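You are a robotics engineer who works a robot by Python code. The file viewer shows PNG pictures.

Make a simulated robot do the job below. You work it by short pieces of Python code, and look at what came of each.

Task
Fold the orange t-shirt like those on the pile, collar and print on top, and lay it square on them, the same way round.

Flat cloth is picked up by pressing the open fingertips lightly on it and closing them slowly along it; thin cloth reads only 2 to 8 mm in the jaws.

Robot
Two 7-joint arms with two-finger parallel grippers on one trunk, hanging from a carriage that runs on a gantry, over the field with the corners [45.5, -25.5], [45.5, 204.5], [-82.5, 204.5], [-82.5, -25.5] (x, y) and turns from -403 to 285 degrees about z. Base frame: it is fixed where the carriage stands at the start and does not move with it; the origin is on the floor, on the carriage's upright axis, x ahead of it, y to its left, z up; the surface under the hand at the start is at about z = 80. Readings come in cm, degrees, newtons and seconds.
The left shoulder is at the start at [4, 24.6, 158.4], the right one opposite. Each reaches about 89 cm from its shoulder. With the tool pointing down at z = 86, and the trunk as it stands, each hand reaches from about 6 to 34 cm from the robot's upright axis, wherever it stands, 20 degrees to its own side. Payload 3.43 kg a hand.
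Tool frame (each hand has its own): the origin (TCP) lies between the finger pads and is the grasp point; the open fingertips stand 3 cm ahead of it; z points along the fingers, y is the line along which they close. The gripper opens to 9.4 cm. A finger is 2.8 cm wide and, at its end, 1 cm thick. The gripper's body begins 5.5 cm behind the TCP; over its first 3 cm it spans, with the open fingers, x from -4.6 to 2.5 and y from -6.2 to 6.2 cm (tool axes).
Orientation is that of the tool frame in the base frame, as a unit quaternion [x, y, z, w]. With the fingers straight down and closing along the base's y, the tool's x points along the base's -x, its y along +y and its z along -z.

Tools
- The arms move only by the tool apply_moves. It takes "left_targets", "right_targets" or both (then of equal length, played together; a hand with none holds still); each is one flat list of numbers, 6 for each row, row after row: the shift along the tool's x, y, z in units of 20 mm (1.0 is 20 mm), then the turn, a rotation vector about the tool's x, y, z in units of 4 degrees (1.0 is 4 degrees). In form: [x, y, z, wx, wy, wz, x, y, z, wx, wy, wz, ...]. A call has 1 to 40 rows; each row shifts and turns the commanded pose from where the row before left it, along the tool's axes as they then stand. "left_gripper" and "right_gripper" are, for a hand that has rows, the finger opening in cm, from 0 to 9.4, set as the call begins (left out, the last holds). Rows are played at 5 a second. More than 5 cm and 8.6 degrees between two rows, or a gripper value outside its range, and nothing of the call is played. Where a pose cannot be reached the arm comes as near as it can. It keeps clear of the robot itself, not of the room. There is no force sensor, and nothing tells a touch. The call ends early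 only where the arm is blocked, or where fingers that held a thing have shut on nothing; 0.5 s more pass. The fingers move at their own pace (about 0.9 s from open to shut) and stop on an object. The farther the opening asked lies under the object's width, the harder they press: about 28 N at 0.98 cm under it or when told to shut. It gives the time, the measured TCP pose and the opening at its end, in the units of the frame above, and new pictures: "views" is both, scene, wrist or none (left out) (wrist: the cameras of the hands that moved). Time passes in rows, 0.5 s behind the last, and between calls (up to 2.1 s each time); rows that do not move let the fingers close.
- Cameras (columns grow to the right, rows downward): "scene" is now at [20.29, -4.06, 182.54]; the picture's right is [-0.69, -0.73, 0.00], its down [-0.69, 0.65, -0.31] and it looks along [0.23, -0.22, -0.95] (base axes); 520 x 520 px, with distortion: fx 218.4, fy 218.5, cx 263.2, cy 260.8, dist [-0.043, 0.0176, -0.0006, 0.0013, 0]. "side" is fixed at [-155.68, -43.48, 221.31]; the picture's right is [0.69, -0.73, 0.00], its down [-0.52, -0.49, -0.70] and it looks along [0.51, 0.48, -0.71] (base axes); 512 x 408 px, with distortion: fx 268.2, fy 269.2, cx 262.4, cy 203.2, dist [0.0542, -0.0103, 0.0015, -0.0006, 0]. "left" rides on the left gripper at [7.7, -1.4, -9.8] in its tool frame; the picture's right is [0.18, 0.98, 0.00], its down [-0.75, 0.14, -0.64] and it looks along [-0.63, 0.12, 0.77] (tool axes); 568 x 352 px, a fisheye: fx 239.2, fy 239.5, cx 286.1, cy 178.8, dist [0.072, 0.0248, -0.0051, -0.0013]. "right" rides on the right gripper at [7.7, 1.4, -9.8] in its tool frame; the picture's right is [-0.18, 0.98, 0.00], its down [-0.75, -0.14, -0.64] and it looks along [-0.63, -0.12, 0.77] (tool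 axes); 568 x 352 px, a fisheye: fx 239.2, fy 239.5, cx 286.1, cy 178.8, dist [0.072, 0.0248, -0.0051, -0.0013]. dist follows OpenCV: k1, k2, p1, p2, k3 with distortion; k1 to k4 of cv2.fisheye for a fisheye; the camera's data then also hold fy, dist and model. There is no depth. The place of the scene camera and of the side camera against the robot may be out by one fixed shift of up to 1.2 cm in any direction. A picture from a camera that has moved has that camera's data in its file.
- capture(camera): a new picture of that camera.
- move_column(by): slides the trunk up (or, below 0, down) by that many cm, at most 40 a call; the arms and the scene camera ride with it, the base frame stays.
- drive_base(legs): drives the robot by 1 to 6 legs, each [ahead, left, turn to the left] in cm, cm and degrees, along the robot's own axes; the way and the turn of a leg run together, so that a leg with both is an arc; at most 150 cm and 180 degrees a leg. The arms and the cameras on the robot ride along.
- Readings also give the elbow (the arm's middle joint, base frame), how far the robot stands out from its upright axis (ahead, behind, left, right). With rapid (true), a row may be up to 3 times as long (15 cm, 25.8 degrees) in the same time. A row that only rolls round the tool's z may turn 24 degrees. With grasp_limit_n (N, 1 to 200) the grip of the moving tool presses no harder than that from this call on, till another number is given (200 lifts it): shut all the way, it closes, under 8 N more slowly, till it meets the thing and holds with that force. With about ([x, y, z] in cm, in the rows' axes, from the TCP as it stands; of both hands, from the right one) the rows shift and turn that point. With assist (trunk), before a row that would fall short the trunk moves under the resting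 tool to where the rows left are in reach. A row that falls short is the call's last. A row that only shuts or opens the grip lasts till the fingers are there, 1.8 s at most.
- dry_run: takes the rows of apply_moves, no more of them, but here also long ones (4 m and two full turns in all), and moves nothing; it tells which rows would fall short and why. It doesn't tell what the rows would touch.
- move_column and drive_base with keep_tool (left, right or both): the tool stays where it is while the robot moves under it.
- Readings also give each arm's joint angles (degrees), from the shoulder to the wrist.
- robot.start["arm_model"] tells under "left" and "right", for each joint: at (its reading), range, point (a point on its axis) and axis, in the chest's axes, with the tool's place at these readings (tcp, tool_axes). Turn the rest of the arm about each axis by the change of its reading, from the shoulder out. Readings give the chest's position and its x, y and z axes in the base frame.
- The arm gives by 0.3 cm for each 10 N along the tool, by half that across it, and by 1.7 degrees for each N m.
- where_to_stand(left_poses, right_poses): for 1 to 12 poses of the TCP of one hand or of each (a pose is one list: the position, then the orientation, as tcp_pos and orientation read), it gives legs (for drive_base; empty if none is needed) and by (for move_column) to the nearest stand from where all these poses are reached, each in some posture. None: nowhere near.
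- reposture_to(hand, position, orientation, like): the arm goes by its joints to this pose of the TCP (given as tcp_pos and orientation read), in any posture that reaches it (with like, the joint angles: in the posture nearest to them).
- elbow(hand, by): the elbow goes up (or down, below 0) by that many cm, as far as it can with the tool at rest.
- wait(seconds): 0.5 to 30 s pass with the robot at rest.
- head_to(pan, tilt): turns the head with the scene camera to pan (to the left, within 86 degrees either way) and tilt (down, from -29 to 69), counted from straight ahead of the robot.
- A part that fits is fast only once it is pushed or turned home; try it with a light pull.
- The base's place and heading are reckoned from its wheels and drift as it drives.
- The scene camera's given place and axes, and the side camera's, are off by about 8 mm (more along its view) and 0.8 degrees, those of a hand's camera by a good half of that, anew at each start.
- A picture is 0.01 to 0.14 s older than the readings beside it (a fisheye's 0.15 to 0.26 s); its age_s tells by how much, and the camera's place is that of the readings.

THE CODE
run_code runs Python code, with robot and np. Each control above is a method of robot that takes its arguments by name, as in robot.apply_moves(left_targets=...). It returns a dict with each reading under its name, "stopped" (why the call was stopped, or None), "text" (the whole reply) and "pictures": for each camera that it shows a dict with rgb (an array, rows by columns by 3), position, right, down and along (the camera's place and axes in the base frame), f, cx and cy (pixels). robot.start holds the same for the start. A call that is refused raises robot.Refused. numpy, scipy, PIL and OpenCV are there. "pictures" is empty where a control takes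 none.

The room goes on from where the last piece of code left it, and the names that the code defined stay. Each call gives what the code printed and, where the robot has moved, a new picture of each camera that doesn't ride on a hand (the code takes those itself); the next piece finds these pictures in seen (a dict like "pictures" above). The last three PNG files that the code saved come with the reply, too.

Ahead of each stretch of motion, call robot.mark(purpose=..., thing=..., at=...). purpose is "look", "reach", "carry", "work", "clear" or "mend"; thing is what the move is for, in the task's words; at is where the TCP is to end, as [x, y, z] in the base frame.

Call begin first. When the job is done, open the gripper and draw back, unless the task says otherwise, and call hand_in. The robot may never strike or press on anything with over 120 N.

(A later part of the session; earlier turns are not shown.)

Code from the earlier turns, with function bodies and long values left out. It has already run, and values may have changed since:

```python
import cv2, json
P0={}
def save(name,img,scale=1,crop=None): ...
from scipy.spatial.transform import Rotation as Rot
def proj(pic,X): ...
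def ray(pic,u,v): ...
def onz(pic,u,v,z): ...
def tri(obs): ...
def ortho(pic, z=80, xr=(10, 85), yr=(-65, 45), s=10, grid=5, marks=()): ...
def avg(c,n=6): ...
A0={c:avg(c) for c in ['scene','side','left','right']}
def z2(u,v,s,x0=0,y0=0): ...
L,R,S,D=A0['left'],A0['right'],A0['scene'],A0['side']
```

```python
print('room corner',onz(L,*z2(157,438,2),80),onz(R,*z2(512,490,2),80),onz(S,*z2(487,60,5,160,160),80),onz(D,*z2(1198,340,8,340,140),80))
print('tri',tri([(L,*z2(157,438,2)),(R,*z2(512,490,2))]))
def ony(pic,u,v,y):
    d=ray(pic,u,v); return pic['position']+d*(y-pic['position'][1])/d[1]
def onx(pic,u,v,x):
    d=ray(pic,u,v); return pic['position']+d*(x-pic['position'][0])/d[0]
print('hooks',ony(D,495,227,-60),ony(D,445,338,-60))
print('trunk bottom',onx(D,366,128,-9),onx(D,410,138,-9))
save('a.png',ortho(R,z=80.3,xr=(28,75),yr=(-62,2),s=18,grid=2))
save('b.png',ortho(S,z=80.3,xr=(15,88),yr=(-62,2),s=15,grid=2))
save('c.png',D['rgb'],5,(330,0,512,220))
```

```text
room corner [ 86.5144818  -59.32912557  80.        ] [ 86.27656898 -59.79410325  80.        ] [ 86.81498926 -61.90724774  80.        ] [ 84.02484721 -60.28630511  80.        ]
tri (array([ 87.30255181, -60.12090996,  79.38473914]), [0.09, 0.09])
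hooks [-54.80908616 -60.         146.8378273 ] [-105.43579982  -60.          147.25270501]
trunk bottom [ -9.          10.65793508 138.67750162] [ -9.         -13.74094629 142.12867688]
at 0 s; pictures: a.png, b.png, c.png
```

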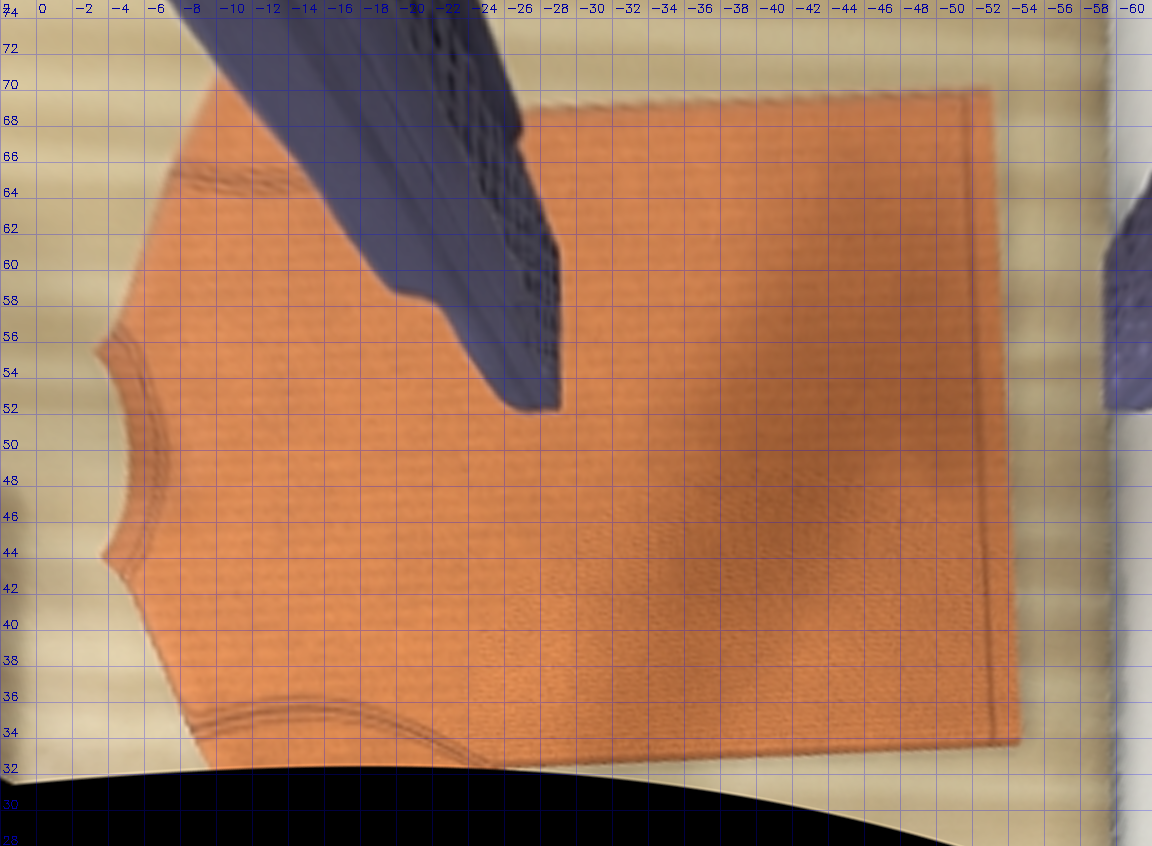

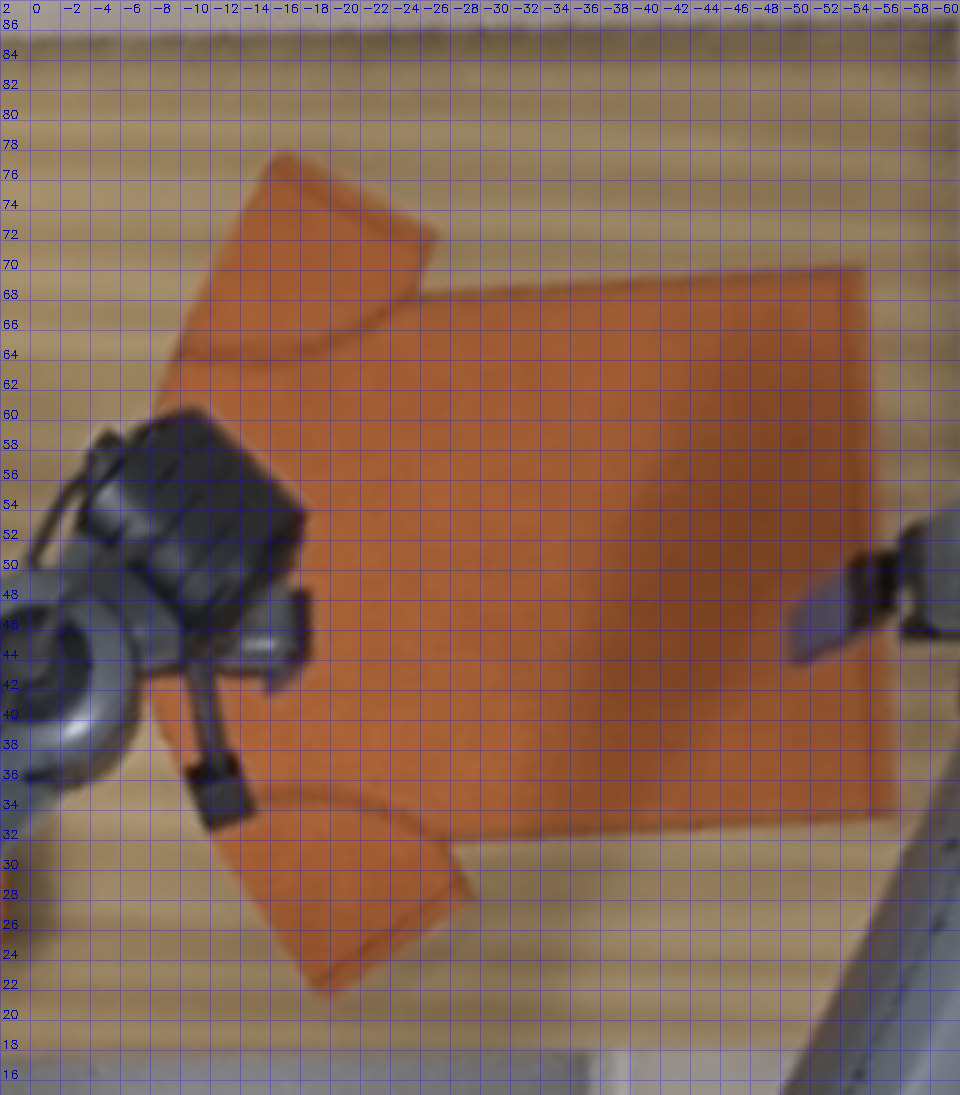

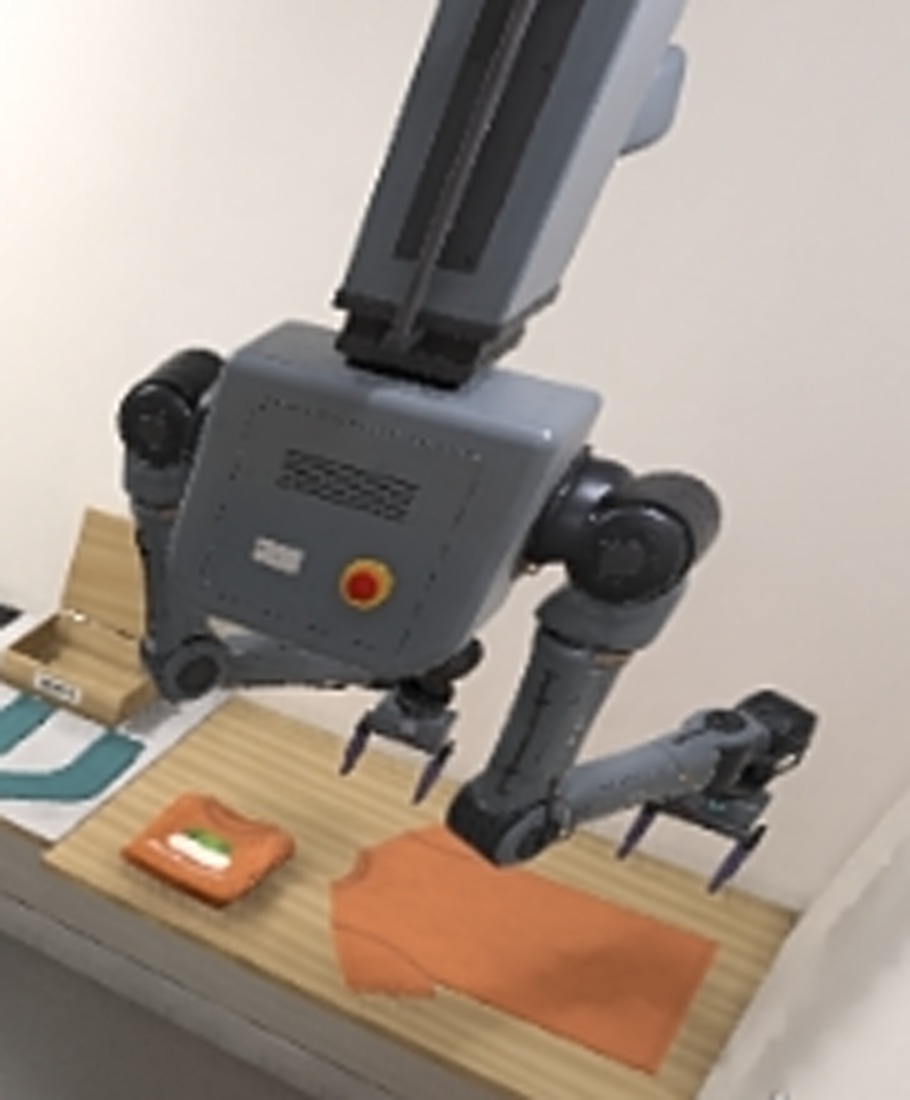

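```python
from scipy.optimize import least_squares
AM=robot.start['arm_model']
def fk(h,q):
    m=AM[h]; Rm=np.eye(3); t=np.zeros(3); pts=[]
    for i in range(7):
        p=np.array(m['point'][i]); a=np.array(m['axis'][i]); a=a/np.linalg.norm(a)
        pts.append(Rm@p+t)
        Ri=Rot.from_rotvec(a*np.radians(q[i]-m['at'][i])).as_matrix()
        t=Rm@(p-Ri@p)+t; Rm=Rm@Ri
    return Rm@np.array(m['tcp'])+t, Rm@np.array(m['tool_axes']).T, np.array(pts)
def Rz(a): return Rot.from_euler('z',a,degrees=True).as_matrix()
def ik(h,p,Rt,q0,base):
    bx,by,bh,cz=base; B=Rz(bh); pc=B.T@(np.array(p)-[bx,by,cz]); Rc=B.T@Rt
    rg=np.array(AM[h]['range']); q0=np.clip(q0,rg[:,0]+1.1,rg[:,1]-1.1)
    def f(q):
        a,b,_=fk(h,q)
        return np.r_[a-pc, 30*Rot.from_matrix(b@Rc.T).as_rotvec(), 0.002*(q-q0)]
    s=least_squares(f,q0,bounds=(rg[:,0]+1,rg[:,1]-1),max_nfev=40)
    a,b,pts=fk(h,s.x)
    return s.x,np.linalg.norm(s.fun[:6]),pts@B.T+[bx,by,cz]
R0=Rot.from_quat([0,1,0,0]).as_matrix()
def ori(yaw=0,lean=0,lean_dir=0):
    # yaw about z; gripper body leans by `lean` toward the horizontal direction lean_dir (deg)
    ax=np.array([-np.sin(np.radians(lean_dir)),np.cos(np.radians(lean_dir)),0])
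    return Rot.from_rotvec(ax*np.radians(lean)).as_matrix()@Rz(yaw)@R0
O=np.array([49.75,-3.7]); TH=2.4
ev=np.array([np.cos(np.radians(TH)),np.sin(np.radians(TH))]); eu=np.array([ev[1],-ev[0]])
def W(v,u,z=0): return np.r_[O+v*ev+u*eu,z]
def tcp_from_tip(tip,Rt): return np.array(tip)-3*Rt[:,2]
seqL=[(25.6,12.8,86,0),(25.6,12.8,80,0),(18,12.8,90,-10),(9.6,12.8,94,-25),(0,12.8,90,-40),(-6.4,12.8,82,-50),(-15,12.8,90,-40),(-25.6,12.8,80,-25),(-18,12.8,90,-10),(-9.6,12.8,94,5),(0,12.8,90,25),(6.4,12.8,82,40)]
seqR=[(16.8,47,86,10),(16.8,47,80,10),(14,47,85,-5),(9.6,47,87,-20),(5,47,85,-40),(2.4,47,82,-50),(-8,47,88,-40),(-16.8,47,80,-25),(-14,47,85,-10),(-9.6,47,87,5),(-5,47,85,25),(-2.4,47,82,40)]
np.set_printoptions(precision=1,suppress=True,linewidth=160)
for base in [(32,-7,0,146),(36,-7,0,150)]:
  print(base)
  for h,seq in (('left',seqL),('right',seqR)):
    q=np.array(AM[h]['at'])
    for v,u,z,l in seq:
        Rt=ori(TH,l,TH); q,e,pts=ik(h,tcp_from_tip(W(v,u,z),Rt),Rt,q,base)
        print(h,(v,l),round(e,2),q,pts[3])
```

```text
(32, -7, 0, 146)
left (25.6, 0) 0.0 [ 18.9 -14.5 -37.2  58.1  -3.  -81.8  44.9] [ 48.9   7.3 116.2]
left (25.6, 0) 0.0 [ 23.5 -17.6 -36.5  39.8  -2.4 -68.9  44.6] [ 51.    5.6 117.9]
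left (18, -10) 0.0 [ 11.   -1.6 -57.5  85.1   4.7 -87.4  55.2] [ 44.1  14.  113.1]
left (9.6, -25) 0.0 [ 26.5   8.6 -94.4 101.6  13.1 -94.   83.5] [ 50.9  19.6 115.5]
left (0, -40) 0.0 [  37.8   -6.5 -131.2   93.5   18.3 -101.7  114.8] [ 54.8  11.4 118.3]
left (-6.4, -50) 0.0 [  24.5  -18.1 -146.    67.7    5.9  -99.7  137.7] [ 46.8   5.4 116.1]
left (-15, -40) 0.0 [  23.7  -15.8 -139.9   87.8    6.2 -111.5  133.4] [ 46.7   6.4 115.7]
left (-25.6, -25) 0.0 [   7.4  -14.8 -139.5   67.3    5.3  -90.8  134.2] [ 37.8   7.  113.7]
left (-18, -10) 0.0 [  11.1    3.  -111.   100.5    0.6  -97.7  112.7] [ 41.4  16.5 112.4]
left (-9.6, 5) 0.0 [  -6.8    5.5  -74.4  108.1   -1.2 -102.1   78.1] [ 32.8  17.9 112.1]
left (0, 25) 0.0 [ -11.1  -14.4  -38.7   88.    -4.8 -107.2   47.7] [ 32.2   7.3 113.8]
left (6.4, 40) 2.47 [   5.6  -22.   -21.1   54.3    1.7 -101.1   30.3] [ 41.9   3.9 115.4]
right (16.8, 10) 0.0 [  0.7   4.8  22.6  85.   -0.4 -96.5 -25. ] [ 39.3 -35.7 112.4]
right (16.8, 10) 0.0 [  2.9   5.7  21.7  72.6  -0.2 -86.5 -24.6] [ 40.6 -36.1 112.6]
right (14, -5) 0.0 [ -6.1  -7.6  37.6  96.1  -7.6 -82.8 -33.1] [ 34.9 -29.  112.1]
right (9.6, -20) 0.0 [ -1.3 -22.   68.4 105.3 -46.8 -72.9 -26.5] [ 36.4 -21.6 113.5]
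right (5, -40) 0.0 [ -7.8 -19.5  81.3  95.8 -70.8 -42.1 -19.2] [ 32.  -23.2 113.3]
right (2.4, -50) 0.0 [-10.2 -15.5  85.4  80.9 -74.  -27.  -28.4] [ 30.3 -25.5 113. ]
right (-8, -40) 0.0 [-23.  -18.6  85.6 100.  -83.  -27.7 -10.8] [ 23.3 -23.8 115.4]
right (-16.8, -25) 0.0 [-27.1 -17.3  82.4  88.8 -69.7 -35.9 -24.4] [ 21.2 -24.5 116.2]
right (-14, -10) 0.0 [-26.3 -18.6  75.5 106.9 -73.6 -57.8  -5.7] [ 22.  -23.7 116. ]
right (-9.6, 5) 0.0 [-11.8 -20.1  75.4 110.8 -71.5 -88.3  -7.3] [ 30.  -22.8 113.7]
right (-5, 25) 0.0 [ -10.3   -6.9   52.    95.   -64.9 -108.1   10.7] [ 31.8 -30.  112.3]
right (-2.4, 40) 0.0 [  -3.7    4.1   37.6   73.   -55.7 -114.    17.5] [ 36.3 -35.9 112.3]
(36, -7, 0, 150)
left (25.6, 0) 0.0 [ 14.8 -12.8 -41.1  57.6  -1.6 -77.1  46.7] [ 50.6   8.1 119.1]
left (25.6, 0) 0.0 [ 20.4 -17.3 -40.   36.6  -1.3 -63.2  46.6] [ 53.3   5.6 121.1]
left (18, -10) 0.0 [  8.6   0.4 -63.3  83.1   9.2 -82.4  56.5] [ 46.5  15.1 116.7]
left (9.6, -25) 0.0 [  26.9    6.9 -104.6   97.1   22.4  -91.    84.2] [ 54.7  18.7 119.3]
left (0, -40) 0.0 [  32.4  -11.2 -139.5   84.3   28.7  -99.6  111.8] [ 55.6   9.1 121. ]
left (-6.4, -50) 0.57 [  15.2  -22.  -146.    53.1  -20.5  -94.6  162.4] [ 45.5   3.3 119.6]
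left (-15, -40) 0.0 [  13.5  -16.1 -135.8   75.3  -22.2 -107.5  157.2] [ 45.3   6.1 118.4]
left (-25.6, -25) 0.0 [  -0.6  -21.7 -144.8   48.7  -15.3  -82.1  156.7] [ 37.1   3.4 119.2]
left (-18, -10) 0.0 [   8.4   -0.6 -110.9   90.7  -26.9  -92.4  140.1] [ 43.9  14.4 116.4]
left (-9.6, 5) 0.0 [-10.6   4.5 -69.5 101.2 -36.5 -96.  108.3] [ 34.8  17.4 116.4]
left (0, 25) 0.0 [ -14.2  -16.3  -30.2   81.3  -41.8 -101.2   76.4] [ 34.7   6.6 118.2]
left (6.4, 40) 0.18 [ 20.3 -22.  -16.6  22.2 -41.6 -81.8  70.3] [ 53.6   4.1 121.9]
right (16.8, 10) 0.0 [ -4.1   3.1  24.5  83.8  -0.5 -90.3 -26.5] [ 40.4 -34.8 116.1]
right (16.8, 10) 0.0 [ -0.8   4.5  23.6  70.1  -0.2 -80.1 -26.2] [ 42.4 -35.5 116.3]
right (14, -5) 0.0 [ -9.5  -9.4  41.   93.2 -11.6 -76.  -33. ] [ 36.7 -28.1 116.3]
right (9.6, -20) 0.0 [ -8.3 -20.1  66.8 100.3 -47.3 -64.1 -25.3] [ 36.5 -22.7 117.4]
right (5, -40) 0.0 [-13.7 -17.3  78.5  87.7 -66.4 -34.1 -24.6] [ 32.7 -24.5 117.5]
right (2.4, -50) 0.0 [-15.6 -11.2  81.4  69.2 -70.4 -18.6 -34.5] [ 31.3 -28.1 117.3]
right (-8, -40) 0.0 [-25.3 -16.8  86.1  88.9 -79.6 -23.9 -20.7] [ 25.9 -24.8 119.8]
right (-16.8, -25) 0.0 [-29.  -14.   81.9  76.3 -64.9 -30.2 -33.8] [ 24.1 -26.4 120.4]
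right (-14, -10) 0.0 [-27.2 -20.   77.6  98.9 -63.2 -53.4 -21. ] [ 25.6 -22.9 120.4]
right (-9.6, 5) 0.0 [-26.7 -17.2  62.4 106.3 -52.5 -75.5 -13.9] [ 26.4 -24.3 119.7]
right (-5, 25) 0.0 [-22.5  -1.4  39.8  93.3 -43.2 -95.    1.1] [ 29.2 -32.8 117.7]
right (-2.4, 40) 0.0 [ -11.6    8.2   27.3   72.   -36.7 -102.5    6.4] [ 36.  -37.9 116.8]
at 0 s; pictures: none, as the robot has not moved
```

```python
def ikc(h,p,Rt,q0,base,wc=0.0):
    # IK with a weak pull to the middle posture
    bx,by,bh,cz=base; B=Rz(bh); pc=B.T@(np.array(p)-[bx,by,cz]); Rc=B.T@Rt
    rg=np.array(AM[h]['range']); q0=np.clip(q0,rg[:,0]+1.1,rg[:,1]-1.1)
    def f(q):
        a,b,_=fk(h,q); m=np.minimum(q-rg[:,0],rg[:,1]-q)
        return np.r_[a-pc, 30*Rot.from_matrix(b@Rc.T).as_rotvec(), 0.002*(q-q0),0.01*np.maximum(0,20-m)]
    s=least_squares(f,q0,bounds=(rg[:,0]+1,rg[:,1]-1),max_nfev=25)
    a,b,pts=fk(h,s.x); m=np.minimum(s.x-rg[:,0],rg[:,1]-s.x)
    return s.x,np.linalg.norm(s.fun[:6]),pts@B.T+[bx,by,cz],m.min()
import time; t0=time.time()
for base in [(26,-8.5,0,142),(32,-8.5,0,142),(26,-15,0,142),(30,-15,0,144),(34,-15,0,147),(30,-20,0,144)]:
  for h,seq in (('left',seqL),('right',seqR)):
    q=np.array(AM[h]['at']); out=[];ey=[]
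    for v,u,z,l in seq:
        Rt=ori(TH,l,TH); q,e,pts,m=ikc(h,tcp_from_tip(W(v,u,z),Rt),Rt,q,base)
        out.append(m if e<.1 else -e); ey.append(pts[3][1])
    print(base,h,np.array(out),'elbow y',round(min(ey),1),round(max(ey),1))
print(time.time()-t0)
print(robot.dry_run(left_targets=[0,0,1,0,0,0],right_targets=[0,0,1,0,0,0]))
```

```text
(26, -8.5, 0, 142) left [ 7.6  6.3 18.1 19.3 13.7 12.3  1.  15.3 12.6  5.7 -0.3 -2.3] elbow y 2.3 18.6
(26, -8.5, 0, 142) right [13.3 23.3 19.4 12.1 17.1 19.  16.7 16.1 18.5 15.3  4.5 13.5] elbow y -62.6 -29.1
(32, -8.5, 0, 142) left [10.8 11.1 21.1 15.4  8.1  7.9 -1.8 11.4 10.8  6.5  1.  -0.1] elbow y 2.0 19.5
(32, -8.5, 0, 142) right [11.8 21.5 14.   8.8 16.4 18.9 12.  12.5 15.2 11.2  5.3 11.1] elbow y -63.8 -29.1
(26, -15, 0, 142) left [12.8 13.7 22.7 21.1 14.   9.8 -0.7 14.6 14.1  6.2 -1.6  4.2] elbow y -2.1 18.0
(26, -15, 0, 142) right [12.1 21.9 19.1 15.7 18.6 19.5  9.4  9.2 15.5 13.5  6.4 15.3] elbow y -68.7 -35.6
(30, -15, 0, 144) left [15.  15.5 24.7 21.7 12.2  5.6 -0.9  9.  15.7 10.6  1.2  5.5] elbow y -1.6 19.4
(30, -15, 0, 144) right [14.4 24.2 16.5 17.3 18.8 19.6  6.9  7.9 10.6 14.9  6.1 14. ] elbow y -67.8 -34.6
(34, -15, 0, 147) left [17.5 17.2 28.5 23.4 11.9  1.  -0.2  2.9 18.8 16.5  7.1  5.9] elbow y -1.3 19.5
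(34, -15, 0, 147) right [18.9 24.8 15.7 18.4 19.  19.8  6.2  8.4  7.9 16.7 13.1  5. ] elbow y -41.9 -34.2
(30, -20, 0, 144) left [18.  18.5 25.1 23.7 12.7  1.2 -1.3  3.7 17.9 12.7 -0.5  3. ] elbow y -4.0 19.3
(30, -20, 0, 144) right [14.  23.7 18.7 18.  19.3 18.   1.   2.3  4.5 11.3  6.8 15.2] elbow y -71.0 -39.4
4.135211944580078
{'stopped': None, 'text': 'every row is in reach', 'every row is in reach': '', 'pictures': {}}
at 0 s; pictures: scene, side
```

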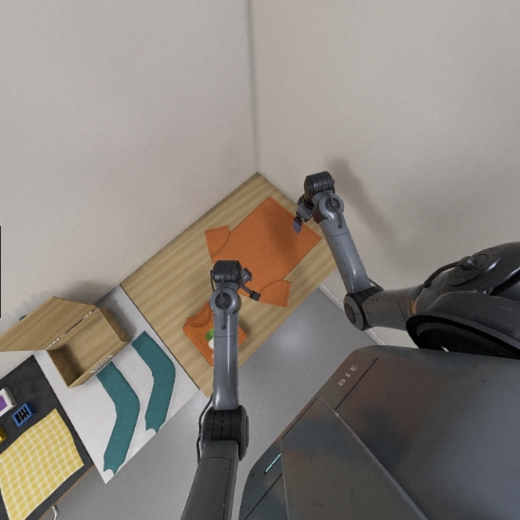

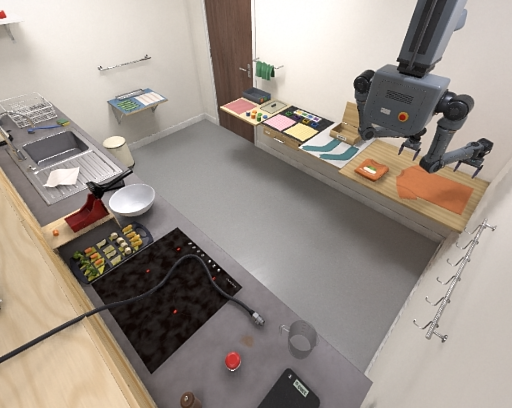

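```python
robot.mark(purpose="reach",thing="orange t-shirt (far sleeve and far hem corner)",at=[75.5,-15.4,83.2])
r=robot.drive_base(legs=[[32,-8,0]])
r=robot.move_column(by=-12)
print(r['text'])
A1={c:avg(c,4) for c in ['scene','left','right']}
save('a.png',ortho(A1['scene'],z=80.3,xr=(10,90),yr=(-65,35),s=10))
save('b.png',A1['left']['rgb'],2)
save('c.png',A1['right']['rgb'],2)
```

```text
clock: 4.4
left_tcp_pos: [70.58, -14.45, 93.95]
left_orientation: [0.0, 1.0, 0.0, 0.0]
left_gripper_width: 9.41
left_joint angles: [9.3, -8.3, -40.0, 80.9, -5.3, -93.4, 46.0]
left_elbow: [43.6, 9.7, 114.0]
right_tcp_pos: [70.89, -50.24, 97.49]
right_orientation: [0.0, 1.0, 0.001, 0.001]
right_gripper_width: 9.41
right_joint angles: [0.0, -0.1, 26.8, 101.3, 0.0, -101.2, -26.8]
right_elbow: [38.7, -34.0, 112.5]
trunk travel left (down, up): [-61.7, 16.4]
robot x, y, heading: [31.73, -8.03, -0.1]
stands out: [44.0, 9.0, 31.0, 48.0]
chest position: [31.91, -8.03, 146.39]
chest axes: [[1.0, 0.0, 0.0], [0.0, 1.0, 0.0], [0.0, 0.0, 1.0]]
head pan, tilt: [-43.3, 71.7]
at 4 s; pictures: scene, side, a.png, b.png, c.png
```

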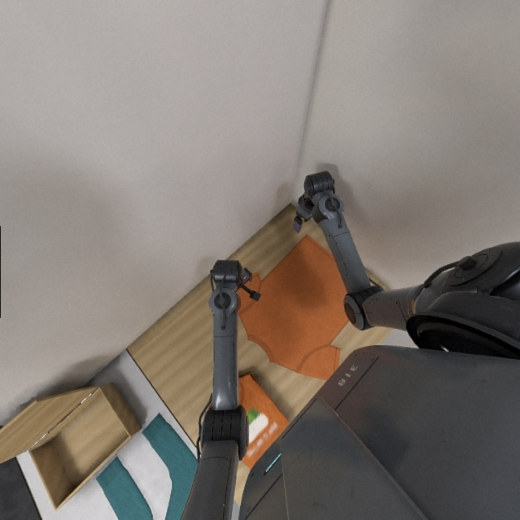

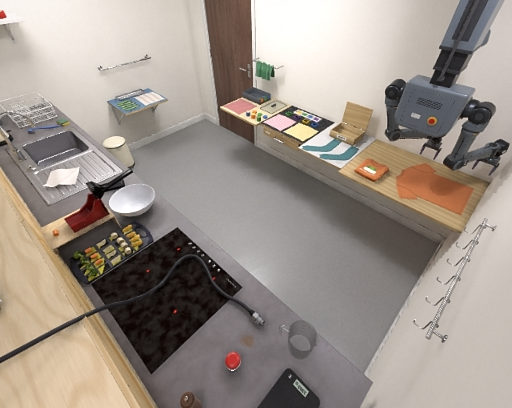

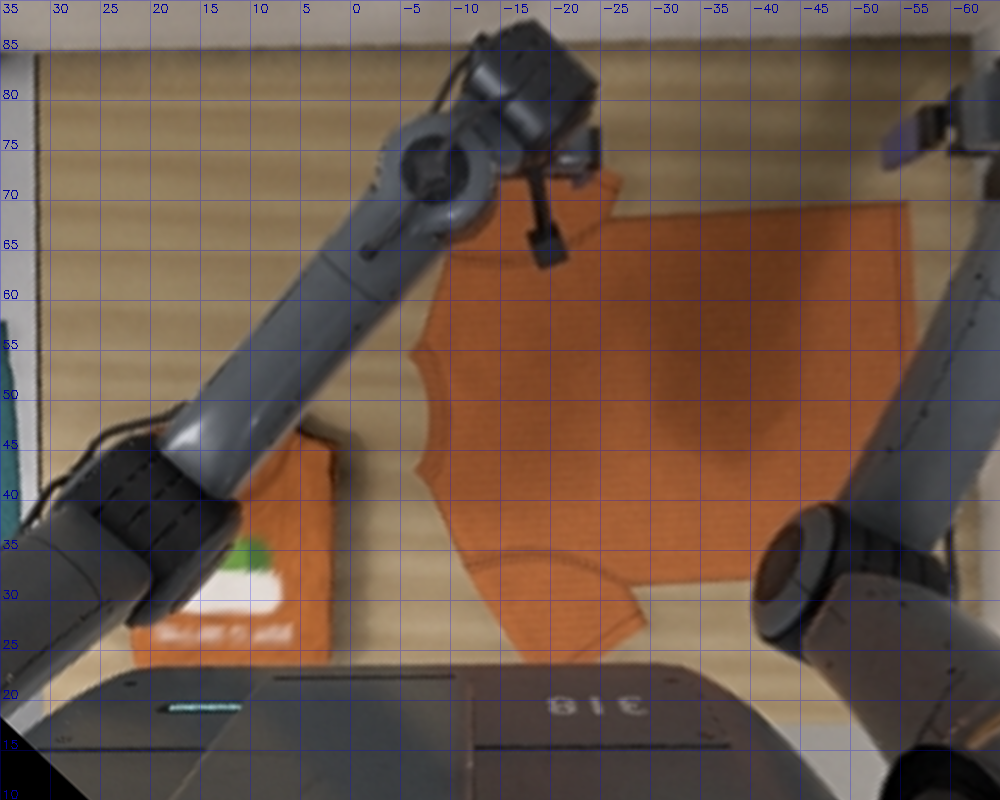

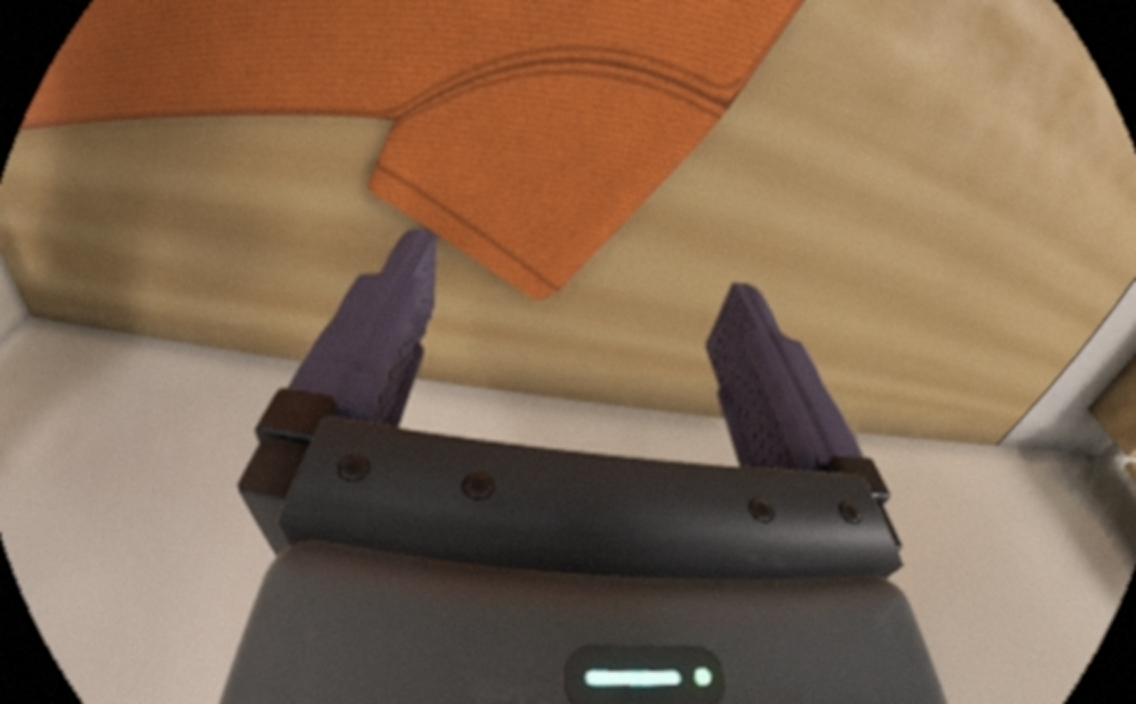

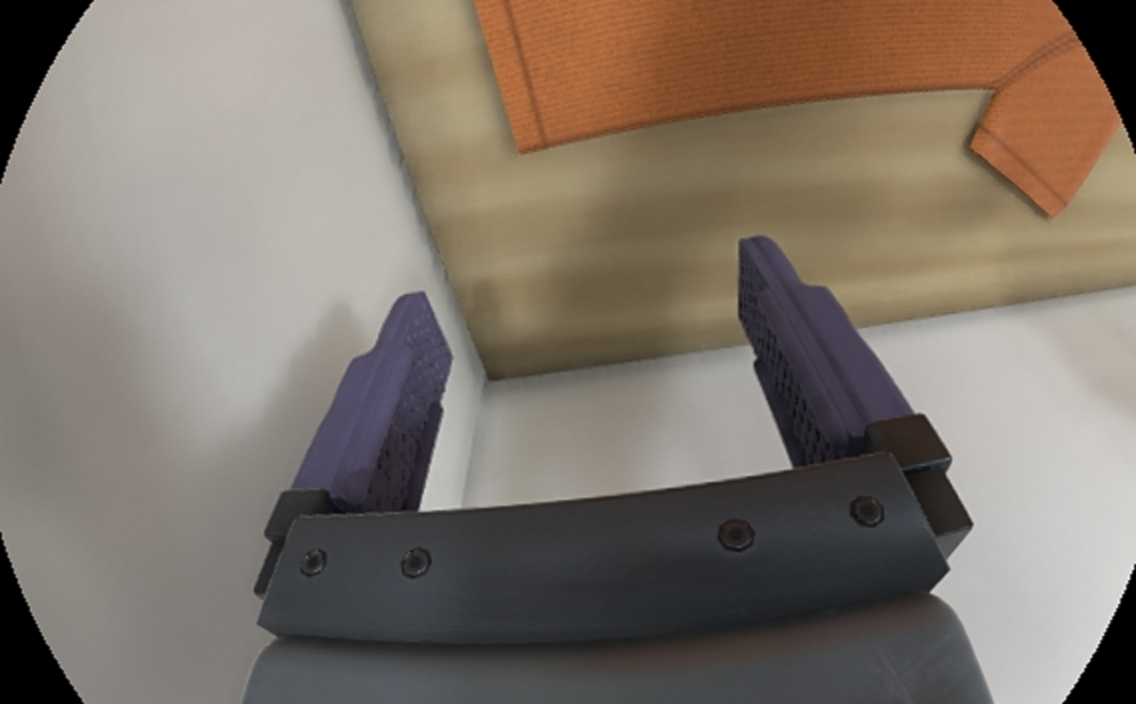

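```python
np.set_printoptions(precision=2,suppress=True,linewidth=160)
L1,R1,S1=A1['left'],A1['right'],A1['scene']
print('tip',tri([(L1,*z2(541,300,2)),(R1,*z2(1053,218,2))]))
print('inner',tri([(L1,*z2(369,186,2)),(R1,*z2(971,147,2))]))
print('armpit',tri([(L1,*z2(393,120,2)),(R1,*z2(995,91,2))]))
print('hem',tri([(R,*z2(532,409,2)),(R1,*z2(520,154,2))]),onz(R1,*z2(520,154,2),80.3))
print('corner',tri([(R,*z2(512,490,2)),(R1,*z2(488,380,2))]),tri([(L1,*z2(29,316,2)),(R1,*z2(488,380,2))]))
print('seam',tri([(R,*z2(545,405,2)),(R1,*z2(547,148,2))]))
save('a.png',ortho(L1,z=80.4,xr=(60,88),yr=(-35,0),s=30,grid=2))
save('b.png',ortho(R1,z=80.4,xr=(60,88),yr=(-62,-10),s=22,grid=2))
save('c.png',L1['rgb'],6,(170,10,380,170))
```

```text
tip (array([ 78.23, -14.82,  80.52]), [0.2, 0.2])
inner (array([ 72.58, -24.71,  80.58]), [0.12, 0.12])
armpit (array([ 69.01, -23.46,  80.49]), [0.1, 0.1])
hem (array([ 70.24, -52.9 ,  80.18]), [0.11, 0.11]) [ 70.19 -52.99  80.3 ]
corner (array([ 87.26, -60.1 ,  79.29]), [0.04, 0.04]) (array([ 86.79, -59.88,  79.7 ]), [0.09, 0.09])
seam (array([ 70.34, -51.38,  79.69]), [0.11, 0.11])
at 4 s; pictures: a.png, b.png, c.png
```

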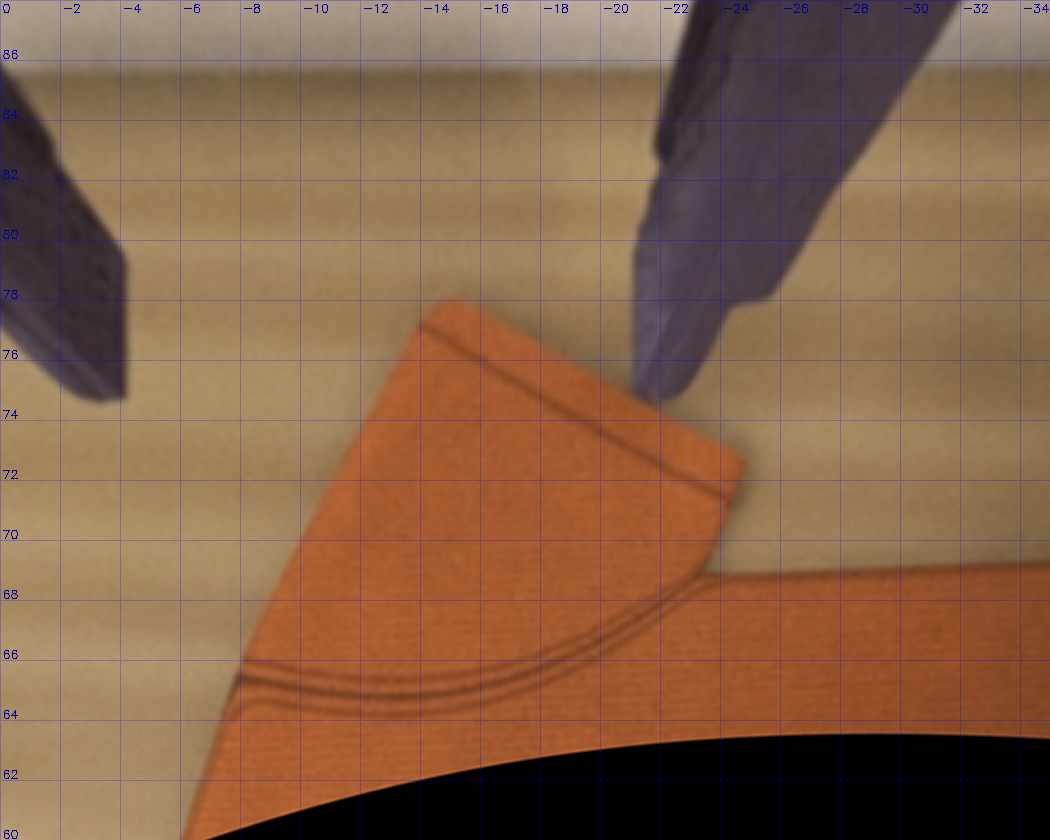

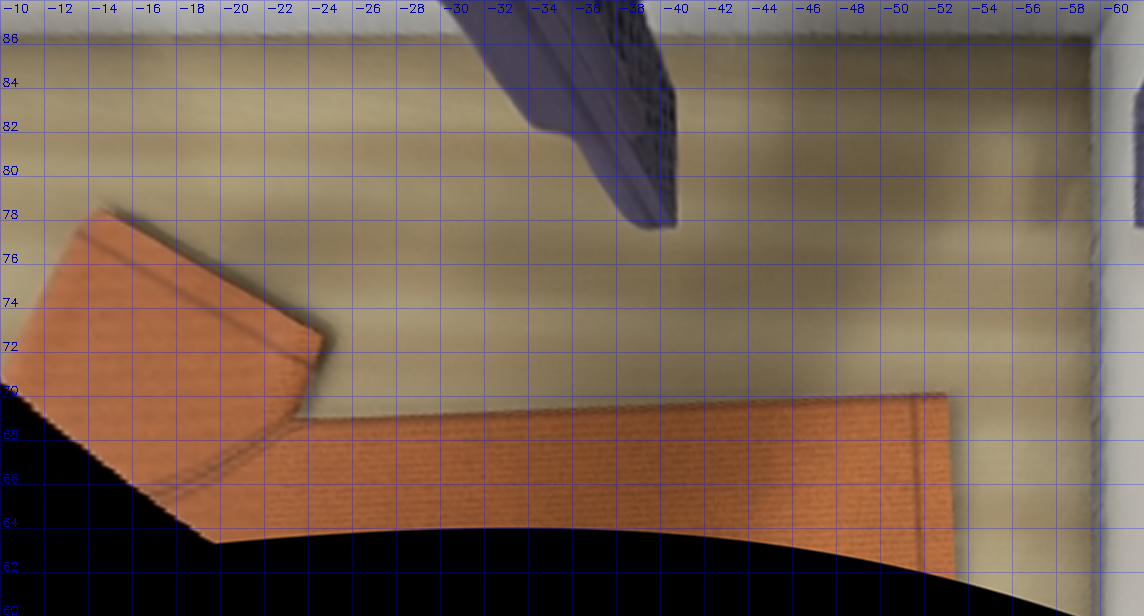

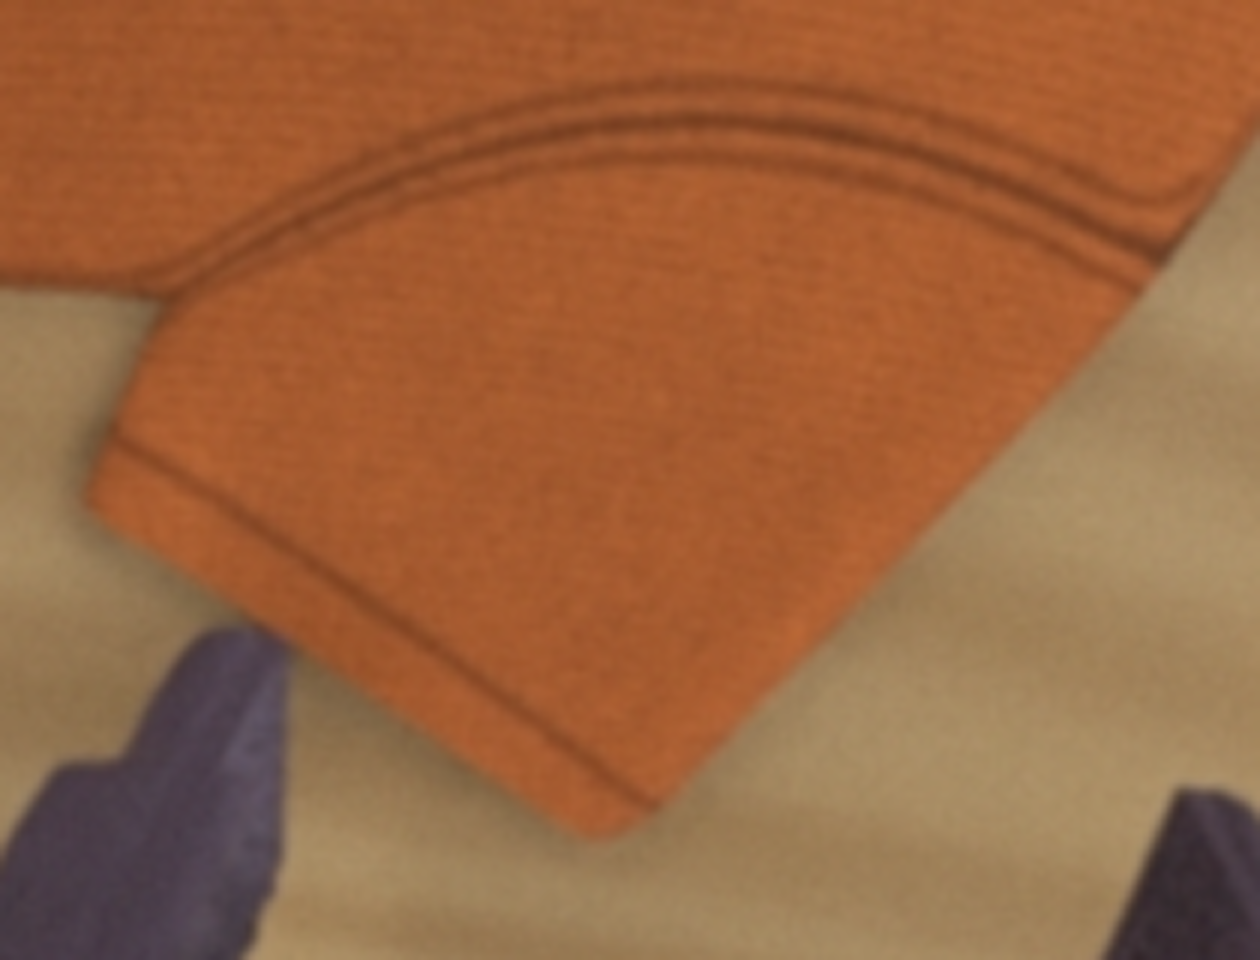

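```python
from scipy.spatial.transform import Slerp
cmd={}
def sync(r,hands=('left','right')):
    for h in hands: cmd[h]=(np.array(r[h+'_tcp_pos'],float),Rot.from_quat(r[h+'_orientation']).as_matrix())
sync(r); last=r
def rows(start,poses):
    p,Rm=start; out=[]
    for q,Q in poses:
        out+=list(Rm.T@(np.array(q)-p)/2)+list(np.degrees(Rot.from_matrix(Rm.T@Q).as_rotvec())/4)
        p,Rm=np.array(q),Q
    return [float(x) for x in out]
def ease(t): return t*t*(3-2*t)
def line(a,b,n,e=True):
    sl=Slerp([0,1],Rot.from_matrix([a[1],b[1]]))
    ts=[(i+1)/n for i in range(n)]
    if e: ts=[0.5*t+0.5*ease(t) for t in ts]
    return [(a[0]+(np.array(b[0])-a[0])*t,sl(t).as_matrix()) for t in ts]
def bez(a,ctrl,b,n,rot_end=1.0):
    sl=Slerp([0,1],Rot.from_matrix([a[1],b[1]])); out=[]
    for i in range(n):
        t=(i+1)/n; t=0.5*t+0.5*ease(t)
        P=[np.array(a[0],float)]+[np.array(c,float) for c in ctrl]+[np.array(b[0],float)]
        while len(P)>1: P=[P[j]*(1-t)+P[j+1]*t for j in range(len(P)-1)]
        out.append((P[0],sl(min(1,t/rot_end)).as_matrix()))
    return out
def steps(start,poses):
    a=np.array(rows(start,poses)).reshape(-1,6); return round(np.linalg.norm(a[:,:3],axis=1).max()*2,2),round(np.linalg.norm(a[:,3:],axis=1).max()*4,2)
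def dry(l=None,r=None):
    kw={}
    if l: kw['left_targets']=rows(cmd['left'],l)
    if r: kw['right_targets']=rows(cmd['right'],r)
    return robot.dry_run(**kw)['text']
def go(l=None,r=None,lg=None,rg=None,**kw):
    global last
    if l: kw['left_targets']=rows(cmd['left'],l)
    if r: kw['right_targets']=rows(cmd['right'],r)
    if lg is not None: kw['left_gripper']=lg
    if rg is not None: kw['right_gripper']=rg
    res=robot.apply_moves(**kw); last=res
    if l: cmd['left']=(np.array(l[-1][0],float),l[-1][1])
    if r: cmd['right']=(np.array(r[-1][0],float),r[-1][1])
    print('t',res['clock'],'stopped',res['stopped'],'chest z',res['chest position'][2])
    for h in ('left','right'):
        p=np.array(res[h+'_tcp_pos']); Q=Rot.from_quat(res[h+'_orientation']).as_matrix()
        print(' ',h,p,'err',p-cmd[h][0],'ang',round(np.degrees(Rot.from_matrix(Q@cmd[h][1].T).magnitude()),2),'w',res[h+'_gripper_width'],'q',res[h+'_joint angles'],'elb',res[h+'_elbow'])
    if res['stopped']: print(res['text'])
    return res
def pose_at(pt,Rt,off):  # tool point `off` at world point pt
    return (np.array(pt,float)-Rt@np.array(off,float),Rt)
VF=9.6
def side_fold(sgn,vE,u,z0,z1,lean0,lean1,yaw0,yaw1,n,short=1.0,hf=0.85,du=0):
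    # E = inner corner of the fingertips; sgn=+1 far flap, -1 near flap
    off=[1.4*sgn,0,3]; rE=vE-VF; out=[]
    for i in range(n):
        t=(i+1)/n; t=0.6*t+0.4*ease(t); a=np.pi*t
        v=VF+(rE if a<np.pi/2 else rE-short)*np.cos(a)
        z=z0+(z1-z0)*t+(hf*rE-(z1-z0)/2)*np.sin(a)
        s=ease(min(1,t*1.05))
        Rt=ori(TH+yaw0+(yaw1-yaw0)*s,lean0+(lean1-lean0)*s,TH)
        out.append(pose_at(W(sgn*v,u+du*t,z),Rt,off))
    return out
def S_of(p): d=np.array(p[:2])-O; return d@ev,d@eu
print(S_of((78.2,-14.8)),S_of((72.6,-24.7)),S_of((70.2,-52.95)),S_of((68.95,-23.5)),S_of((33.6,-54.7)))
gL=pose_at(W(24.9,13.6,80.9),ori(TH-12),[0,0,3]); gR=pose_at(W(16.6,46.8,80.9),ori(TH),[0,0,3])
print(gL[0],gR[0])
fl=side_fold(1,23.5,13.6,80,82,0,-45,-12,8,18); fr=side_fold(1,15.2,45.2,80,81.7,0,-50,0,0,18)
print(dry([gL]+fl,[gR]+fr)); print(steps(gL,fl),steps(gR,fr))
```

```text
(np.float64(27.960224759918407), np.float64(12.281625762693059)) (np.float64(21.950567939445715), np.float64(21.938438119788238)) (np.float64(18.369685929358578), np.float64(50.063156501130905)) (np.float64(18.354020394059933), np.float64(20.58664458755803)) (np.float64(-18.271492046285744), np.float64(50.278972527315204))
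[ 75.2  -16.25  83.9 ] [ 68.3  -49.76  83.9 ]
left hand would fall short: row 1, 2, 3, 4, 5 (row 1: the arm would meet the robot's body; short by 9.5 cm and 8.0 degrees; the last pose is in reach with the trunk moved by -5.0 cm; with assist the robot looks for a place from which the rows are in reach)
right hand would fall short: row 7 (row 7: the arm would meet the robot's body; short by 0.3 cm and 1.0 degrees; another posture of the arm reaches the last pose; with assist the robot looks for a place from which the rows are in reach)
(np.float64(3.18), np.float64(5.15)) (np.float64(1.65), np.float64(5.23))
at 4 s; pictures: scene, side
```

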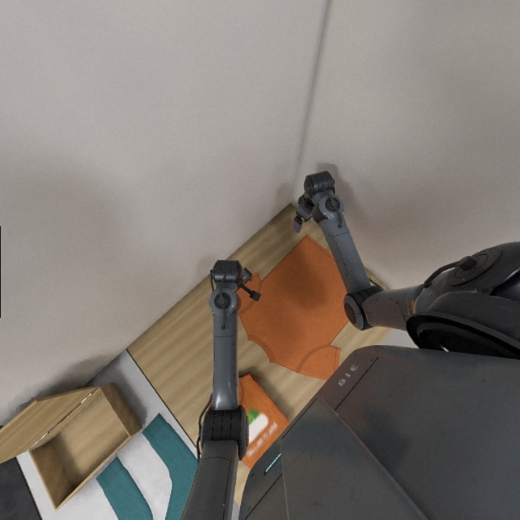

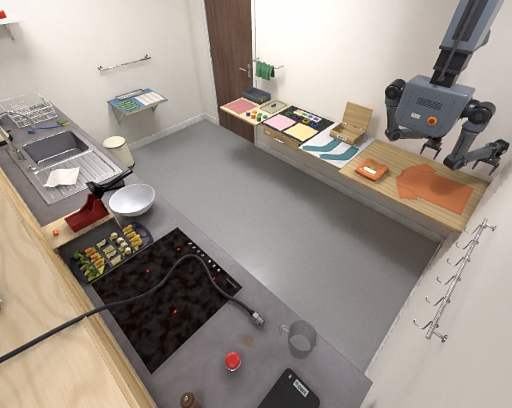

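```python
import itertools
def ikb(h,p,Rt,q0,base,q2min=-7):
    bx,by,bh,cz=base; B=Rz(bh); pc=B.T@(np.array(p)-[bx,by,cz]); Rc=B.T@Rt
    rg=np.array(AM[h]['range']); rg[1,0]=q2min-1; q0=np.clip(q0,rg[:,0]+1.1,rg[:,1]-1.1)
    def f(q):
        a,b,_=fk(h,q)
        return np.r_[a-pc, 30*Rot.from_matrix(b@Rc.T).as_rotvec(), 0.002*(q-q0)]
    s=least_squares(f,q0,bounds=(rg[:,0]+1,rg[:,1]-1),max_nfev=20)
    a,b,pts=fk(h,s.x)
    return s.x,np.linalg.norm(s.fun[:6]),pts@B.T+[bx,by,cz]
nl=side_fold(-1,23.5,13.6,80,82.5,-20,25,10,-5,18); nr=side_fold(-1,15.2,45.2,80,82,-35,20,0,0,18)
KL=[gL,fl[5],fl[11],fl[-1],nl[0],nl[6],nl[12],nl[-1]]; KR=[gR,fr[5],fr[11],fr[-1],nr[0],nr[6],nr[12],nr[-1]]
for idx in (slice(0,4),slice(4,8),slice(0,8)):
    w=robot.where_to_stand(left_poses=[list(p)+list(Rot.from_matrix(Q).as_quat()) for p,Q in KL[idx]],right_poses=[list(p)+list(Rot.from_matrix(Q).as_quat()) for p,Q in KR[idx]])
    print(w['text'])
def check(base,KL,KR,verbose=False):
    res=[]
    for h,K in (('left',KL),('right',KR)):
        q=np.array(last[h+'_joint angles']); es=[];ey=[]
        for p,Q in K:
            q,e,pts=ikb(h,p,Q,q,base); es.append(e); ey.append(pts[3][1])
            if verbose: print(h,round(e,2),q.round(),pts[3].round())
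        res.append((np.array(es).round(1),round(min(ey))))
    return res
for base in [(32,-8,0,140),(32,-8,-12,143),(28,-12,-12,142),(28,-16,0,142),(32,-16,0,143),(26,-12,-20,142),(30,-14,-10,143),(24,-14,-12,138)]:
    print(base,check(base,KL,KR))
```

```text
legs: [[7.5, -7.5, 0.0]]
by: -10.0
legs: [[0.0, -7.5, 0.0]]
by: 0.0
legs: [[7.5, -7.5, 0.0]]
by: -10.0
(32, -8, 0, 140) [(array([0.8, 0. , 0. , 0. , 0.6, 0. , 0. , 2. ]), 10), (array([ 0. ,  1.5, 10. ,  0.4,  0. ,  3.7, 12.5,  0. ]), -33)]
(32, -8, -12, 143) [(array([0. , 0. , 0. , 0. , 1.4, 0. , 0. , 1. ]), 6), (array([0., 0., 0., 0., 0., 0., 0., 0.]), -60)]
(28, -12, -12, 142) [(array([0., 0., 0., 0., 0., 0., 0., 0.]), 5), (array([0., 0., 0., 0., 0., 0., 0., 0.]), -39)]
(28, -16, 0, 142) [(array([0., 0., 0., 0., 0., 0., 0., 0.]), 3), (array([0., 0., 0., 0., 0., 0., 0., 0.]), -68)]
(32, -16, 0, 143) [(array([0., 0., 0., 0., 0., 0., 0., 0.]), 3), (array([0. , 0. , 0. , 0. , 0.6, 0. , 0.1, 0. ]), -67)]
(26, -12, -20, 142) [(array([0., 0., 0., 0., 0., 0., 0., 0.]), 5), (array([0., 0., 0., 0., 0., 0., 0., 0.]), -40)]
(30, -14, -10, 143) [(array([0., 0., 0., 0., 0., 0., 0., 0.]), 5), (array([0., 0., 0., 0., 0., 0., 0., 0.]), -66)]
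(24, -14, -12, 138) [(array([0. , 0. , 0. , 0. , 0. , 0. , 2.1, 0. ]), 3), (array([0., 0., 0., 0., 0., 0., 0., 0.]), -41)]
at 4 s; pictures: scene, side
```

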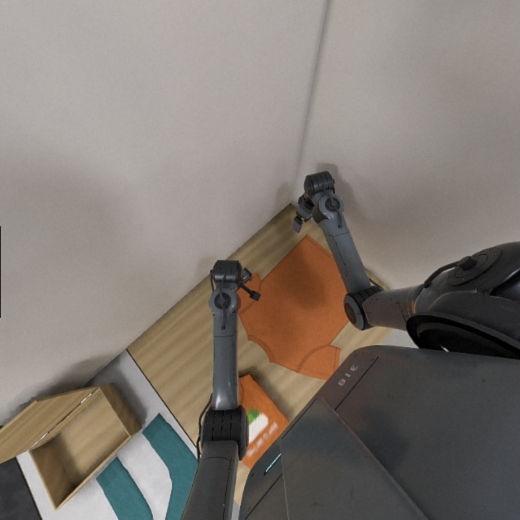

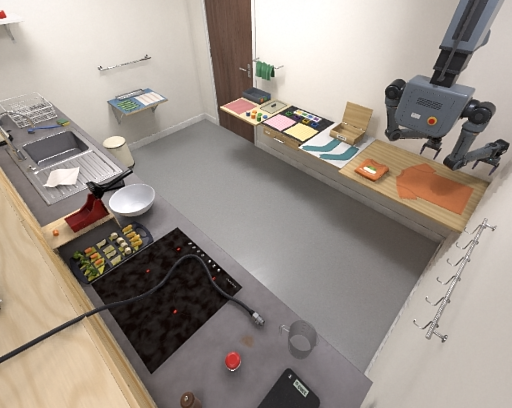

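```python
def cur_base():
    c=last['chest position']; return (c[0],c[1],last['robot x, y, heading'][2],c[2])
def emu(poses,base):
    c=cur_base(); M=Rz(c[2]-base[2])
    return [(M@(np.array(p)-[base[0],base[1],base[3]])+[c[0],c[1],c[3]],M@Q) for p,Q in poses]
def up(ps,dz): return (ps[0]+[0,0,dz],ps[1])
PL=[up(gL,8),gL]+fl[1::2]+[up(fl[-1],6),up(nl[0],6),nl[0]]+nl[1::2]
PR=[up(gR,8),gR]+fr[1::2]+[up(fr[-1],6),up(nr[0],6),nr[0]]+nr[1::2]
def sim(base,PL,PR):
    for h,K in (('left',PL),('right',PR)):
        q=np.array(last[h+'_joint angles']); Qs=[];es=[];E=[]
        for p,Q in K:
            q,e,pts=ikb(h,p,Q,q,base); Qs.append(q); es.append(e);E.append(pts[3])
        Qs=np.array(Qs);E=np.array(E)
        print('  ',h,'err',round(max(es),2),'min',Qs.min(0).round(),'max',Qs.max(0).round(),'elbow',E.min(0).round(),E.max(0).round())
for base in [(28,-12,-12,143),(26,-12,-20,143),(27,-11,-25,144),(29,-10,-20,146.4),(31.9,-8,-25,146.4)]:
    print(base); sim(base,PL,PR); print('  ',dry(emu(PL,base),emu(PR,base)))
```

```text
(28, -12, -12, 143)
   left err 0.01 min [ -15.   -7. -132.   67.  -10. -111.   -1.] max [ 41.  23. -21. 118.  49. -82. 144.] elbow [ 30.   5. 110.] [ 58.  18. 117.]
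   right err 0.01 min [-54.  -7. -68.  76. -83. -97. -22.] max [ 29.  53.  38. 118.   0. -18. 114.] elbow [  2. -64. 109.] [ 34. -29. 123.]
   right hand would fall short: row 6 (row 6: the arm would meet the robot's body; short by 0.5 cm and 2.0 degrees; another posture of the arm reaches the last pose; with assist the robot looks for a place from which the rows are in reach)
(26, -12, -20, 143)
   left err 0.0 min [ -18.   -7. -126.   71.   -9. -112.    7.] max [ 39.  29. -13. 120.  37. -83. 150.] elbow [ 30.   4. 109.] [ 59.  18. 117.]
   right err 0.01 min [-45.  -7. -82.  62. -83. -94. -21.] max [ 44.  48.  34. 115.   1. -25. 112.] elbow [  1. -63. 109.] [ 34. -28. 123.]
   right hand would fall short: row 21, 22 (row 21: the arm would meet the robot's body; short by 1.7 cm and 7.0 degrees; another posture of the arm reaches the last pose; with assist the robot looks for a place from which the rows are in reach)
(27, -11, -25, 144)
   left err 0.0 min [ -22.   -7. -124.   75.   -8. -114.    1.] max [ 37.  30. -10. 119.  46. -82. 151.] elbow [ 31.   3. 110.] [ 62.  19. 117.]
   right err 0.01 min [-40.  -7. -83.  55. -83. -92. -22.] max [ 45.  44.  34. 112.   1. -26. 107.] elbow [  2. -61. 110.] [ 35. -27. 124.]
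   right hand would fall short: row 21 (row 21: the arm would meet the robot's body; short by 1.1 cm and 4.0 degrees; another posture of the arm reaches the last pose; with assist the robot looks for a place from which the rows are in reach)
(29, -10, -20, 146.4)
   left err 1.47 min [ -20.   -7. -132.   67.   -9. -110.  -26.] max [ 39.  23. -18. 113.  83. -77. 140.] elbow [ 32.   3. 113.] [ 62.  19. 119.]
   right err 0.01 min [-42.  -7. -66.  60. -83. -90. -24.] max [ 30.  44.  39. 109.   1. -21. 101.] elbow [  5. -59. 113.] [ 36. -27. 123.]
   left hand would fall short: row 22, 23 (row 22: the arm would meet the robot's body; short by 2.1 cm and 2.0 degrees; another posture of the arm reaches the last pose; with assist the robot looks for a place from which the rows are in reach)
(31.9, -8, -25, 146.4)
   left err 1.96 min [ -24.   -7. -128.   73.  -14. -113.  -21.] max [ 35.  23. -18. 112.  83. -79. 163.] elbow [ 34.   3. 113.] [ 64.  19. 118.]
   right err 0.01 min [-37.  -7. -68.  60. -83. -90. -26.] max [ 32.  44.  43. 107.  -1. -24.  96.] elbow [  8. -57. 113.] [ 37. -25. 124.]
   left hand would fall short: row 13, 14, 15, 21, 23 (row 13: the arm would meet the robot's body; short by 1.1 cm and 1.0 degrees; another posture of the arm reaches the last pose; with assist the robot looks for a place from which the rows are in reach)
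at 4 s; pictures: scene, side
```

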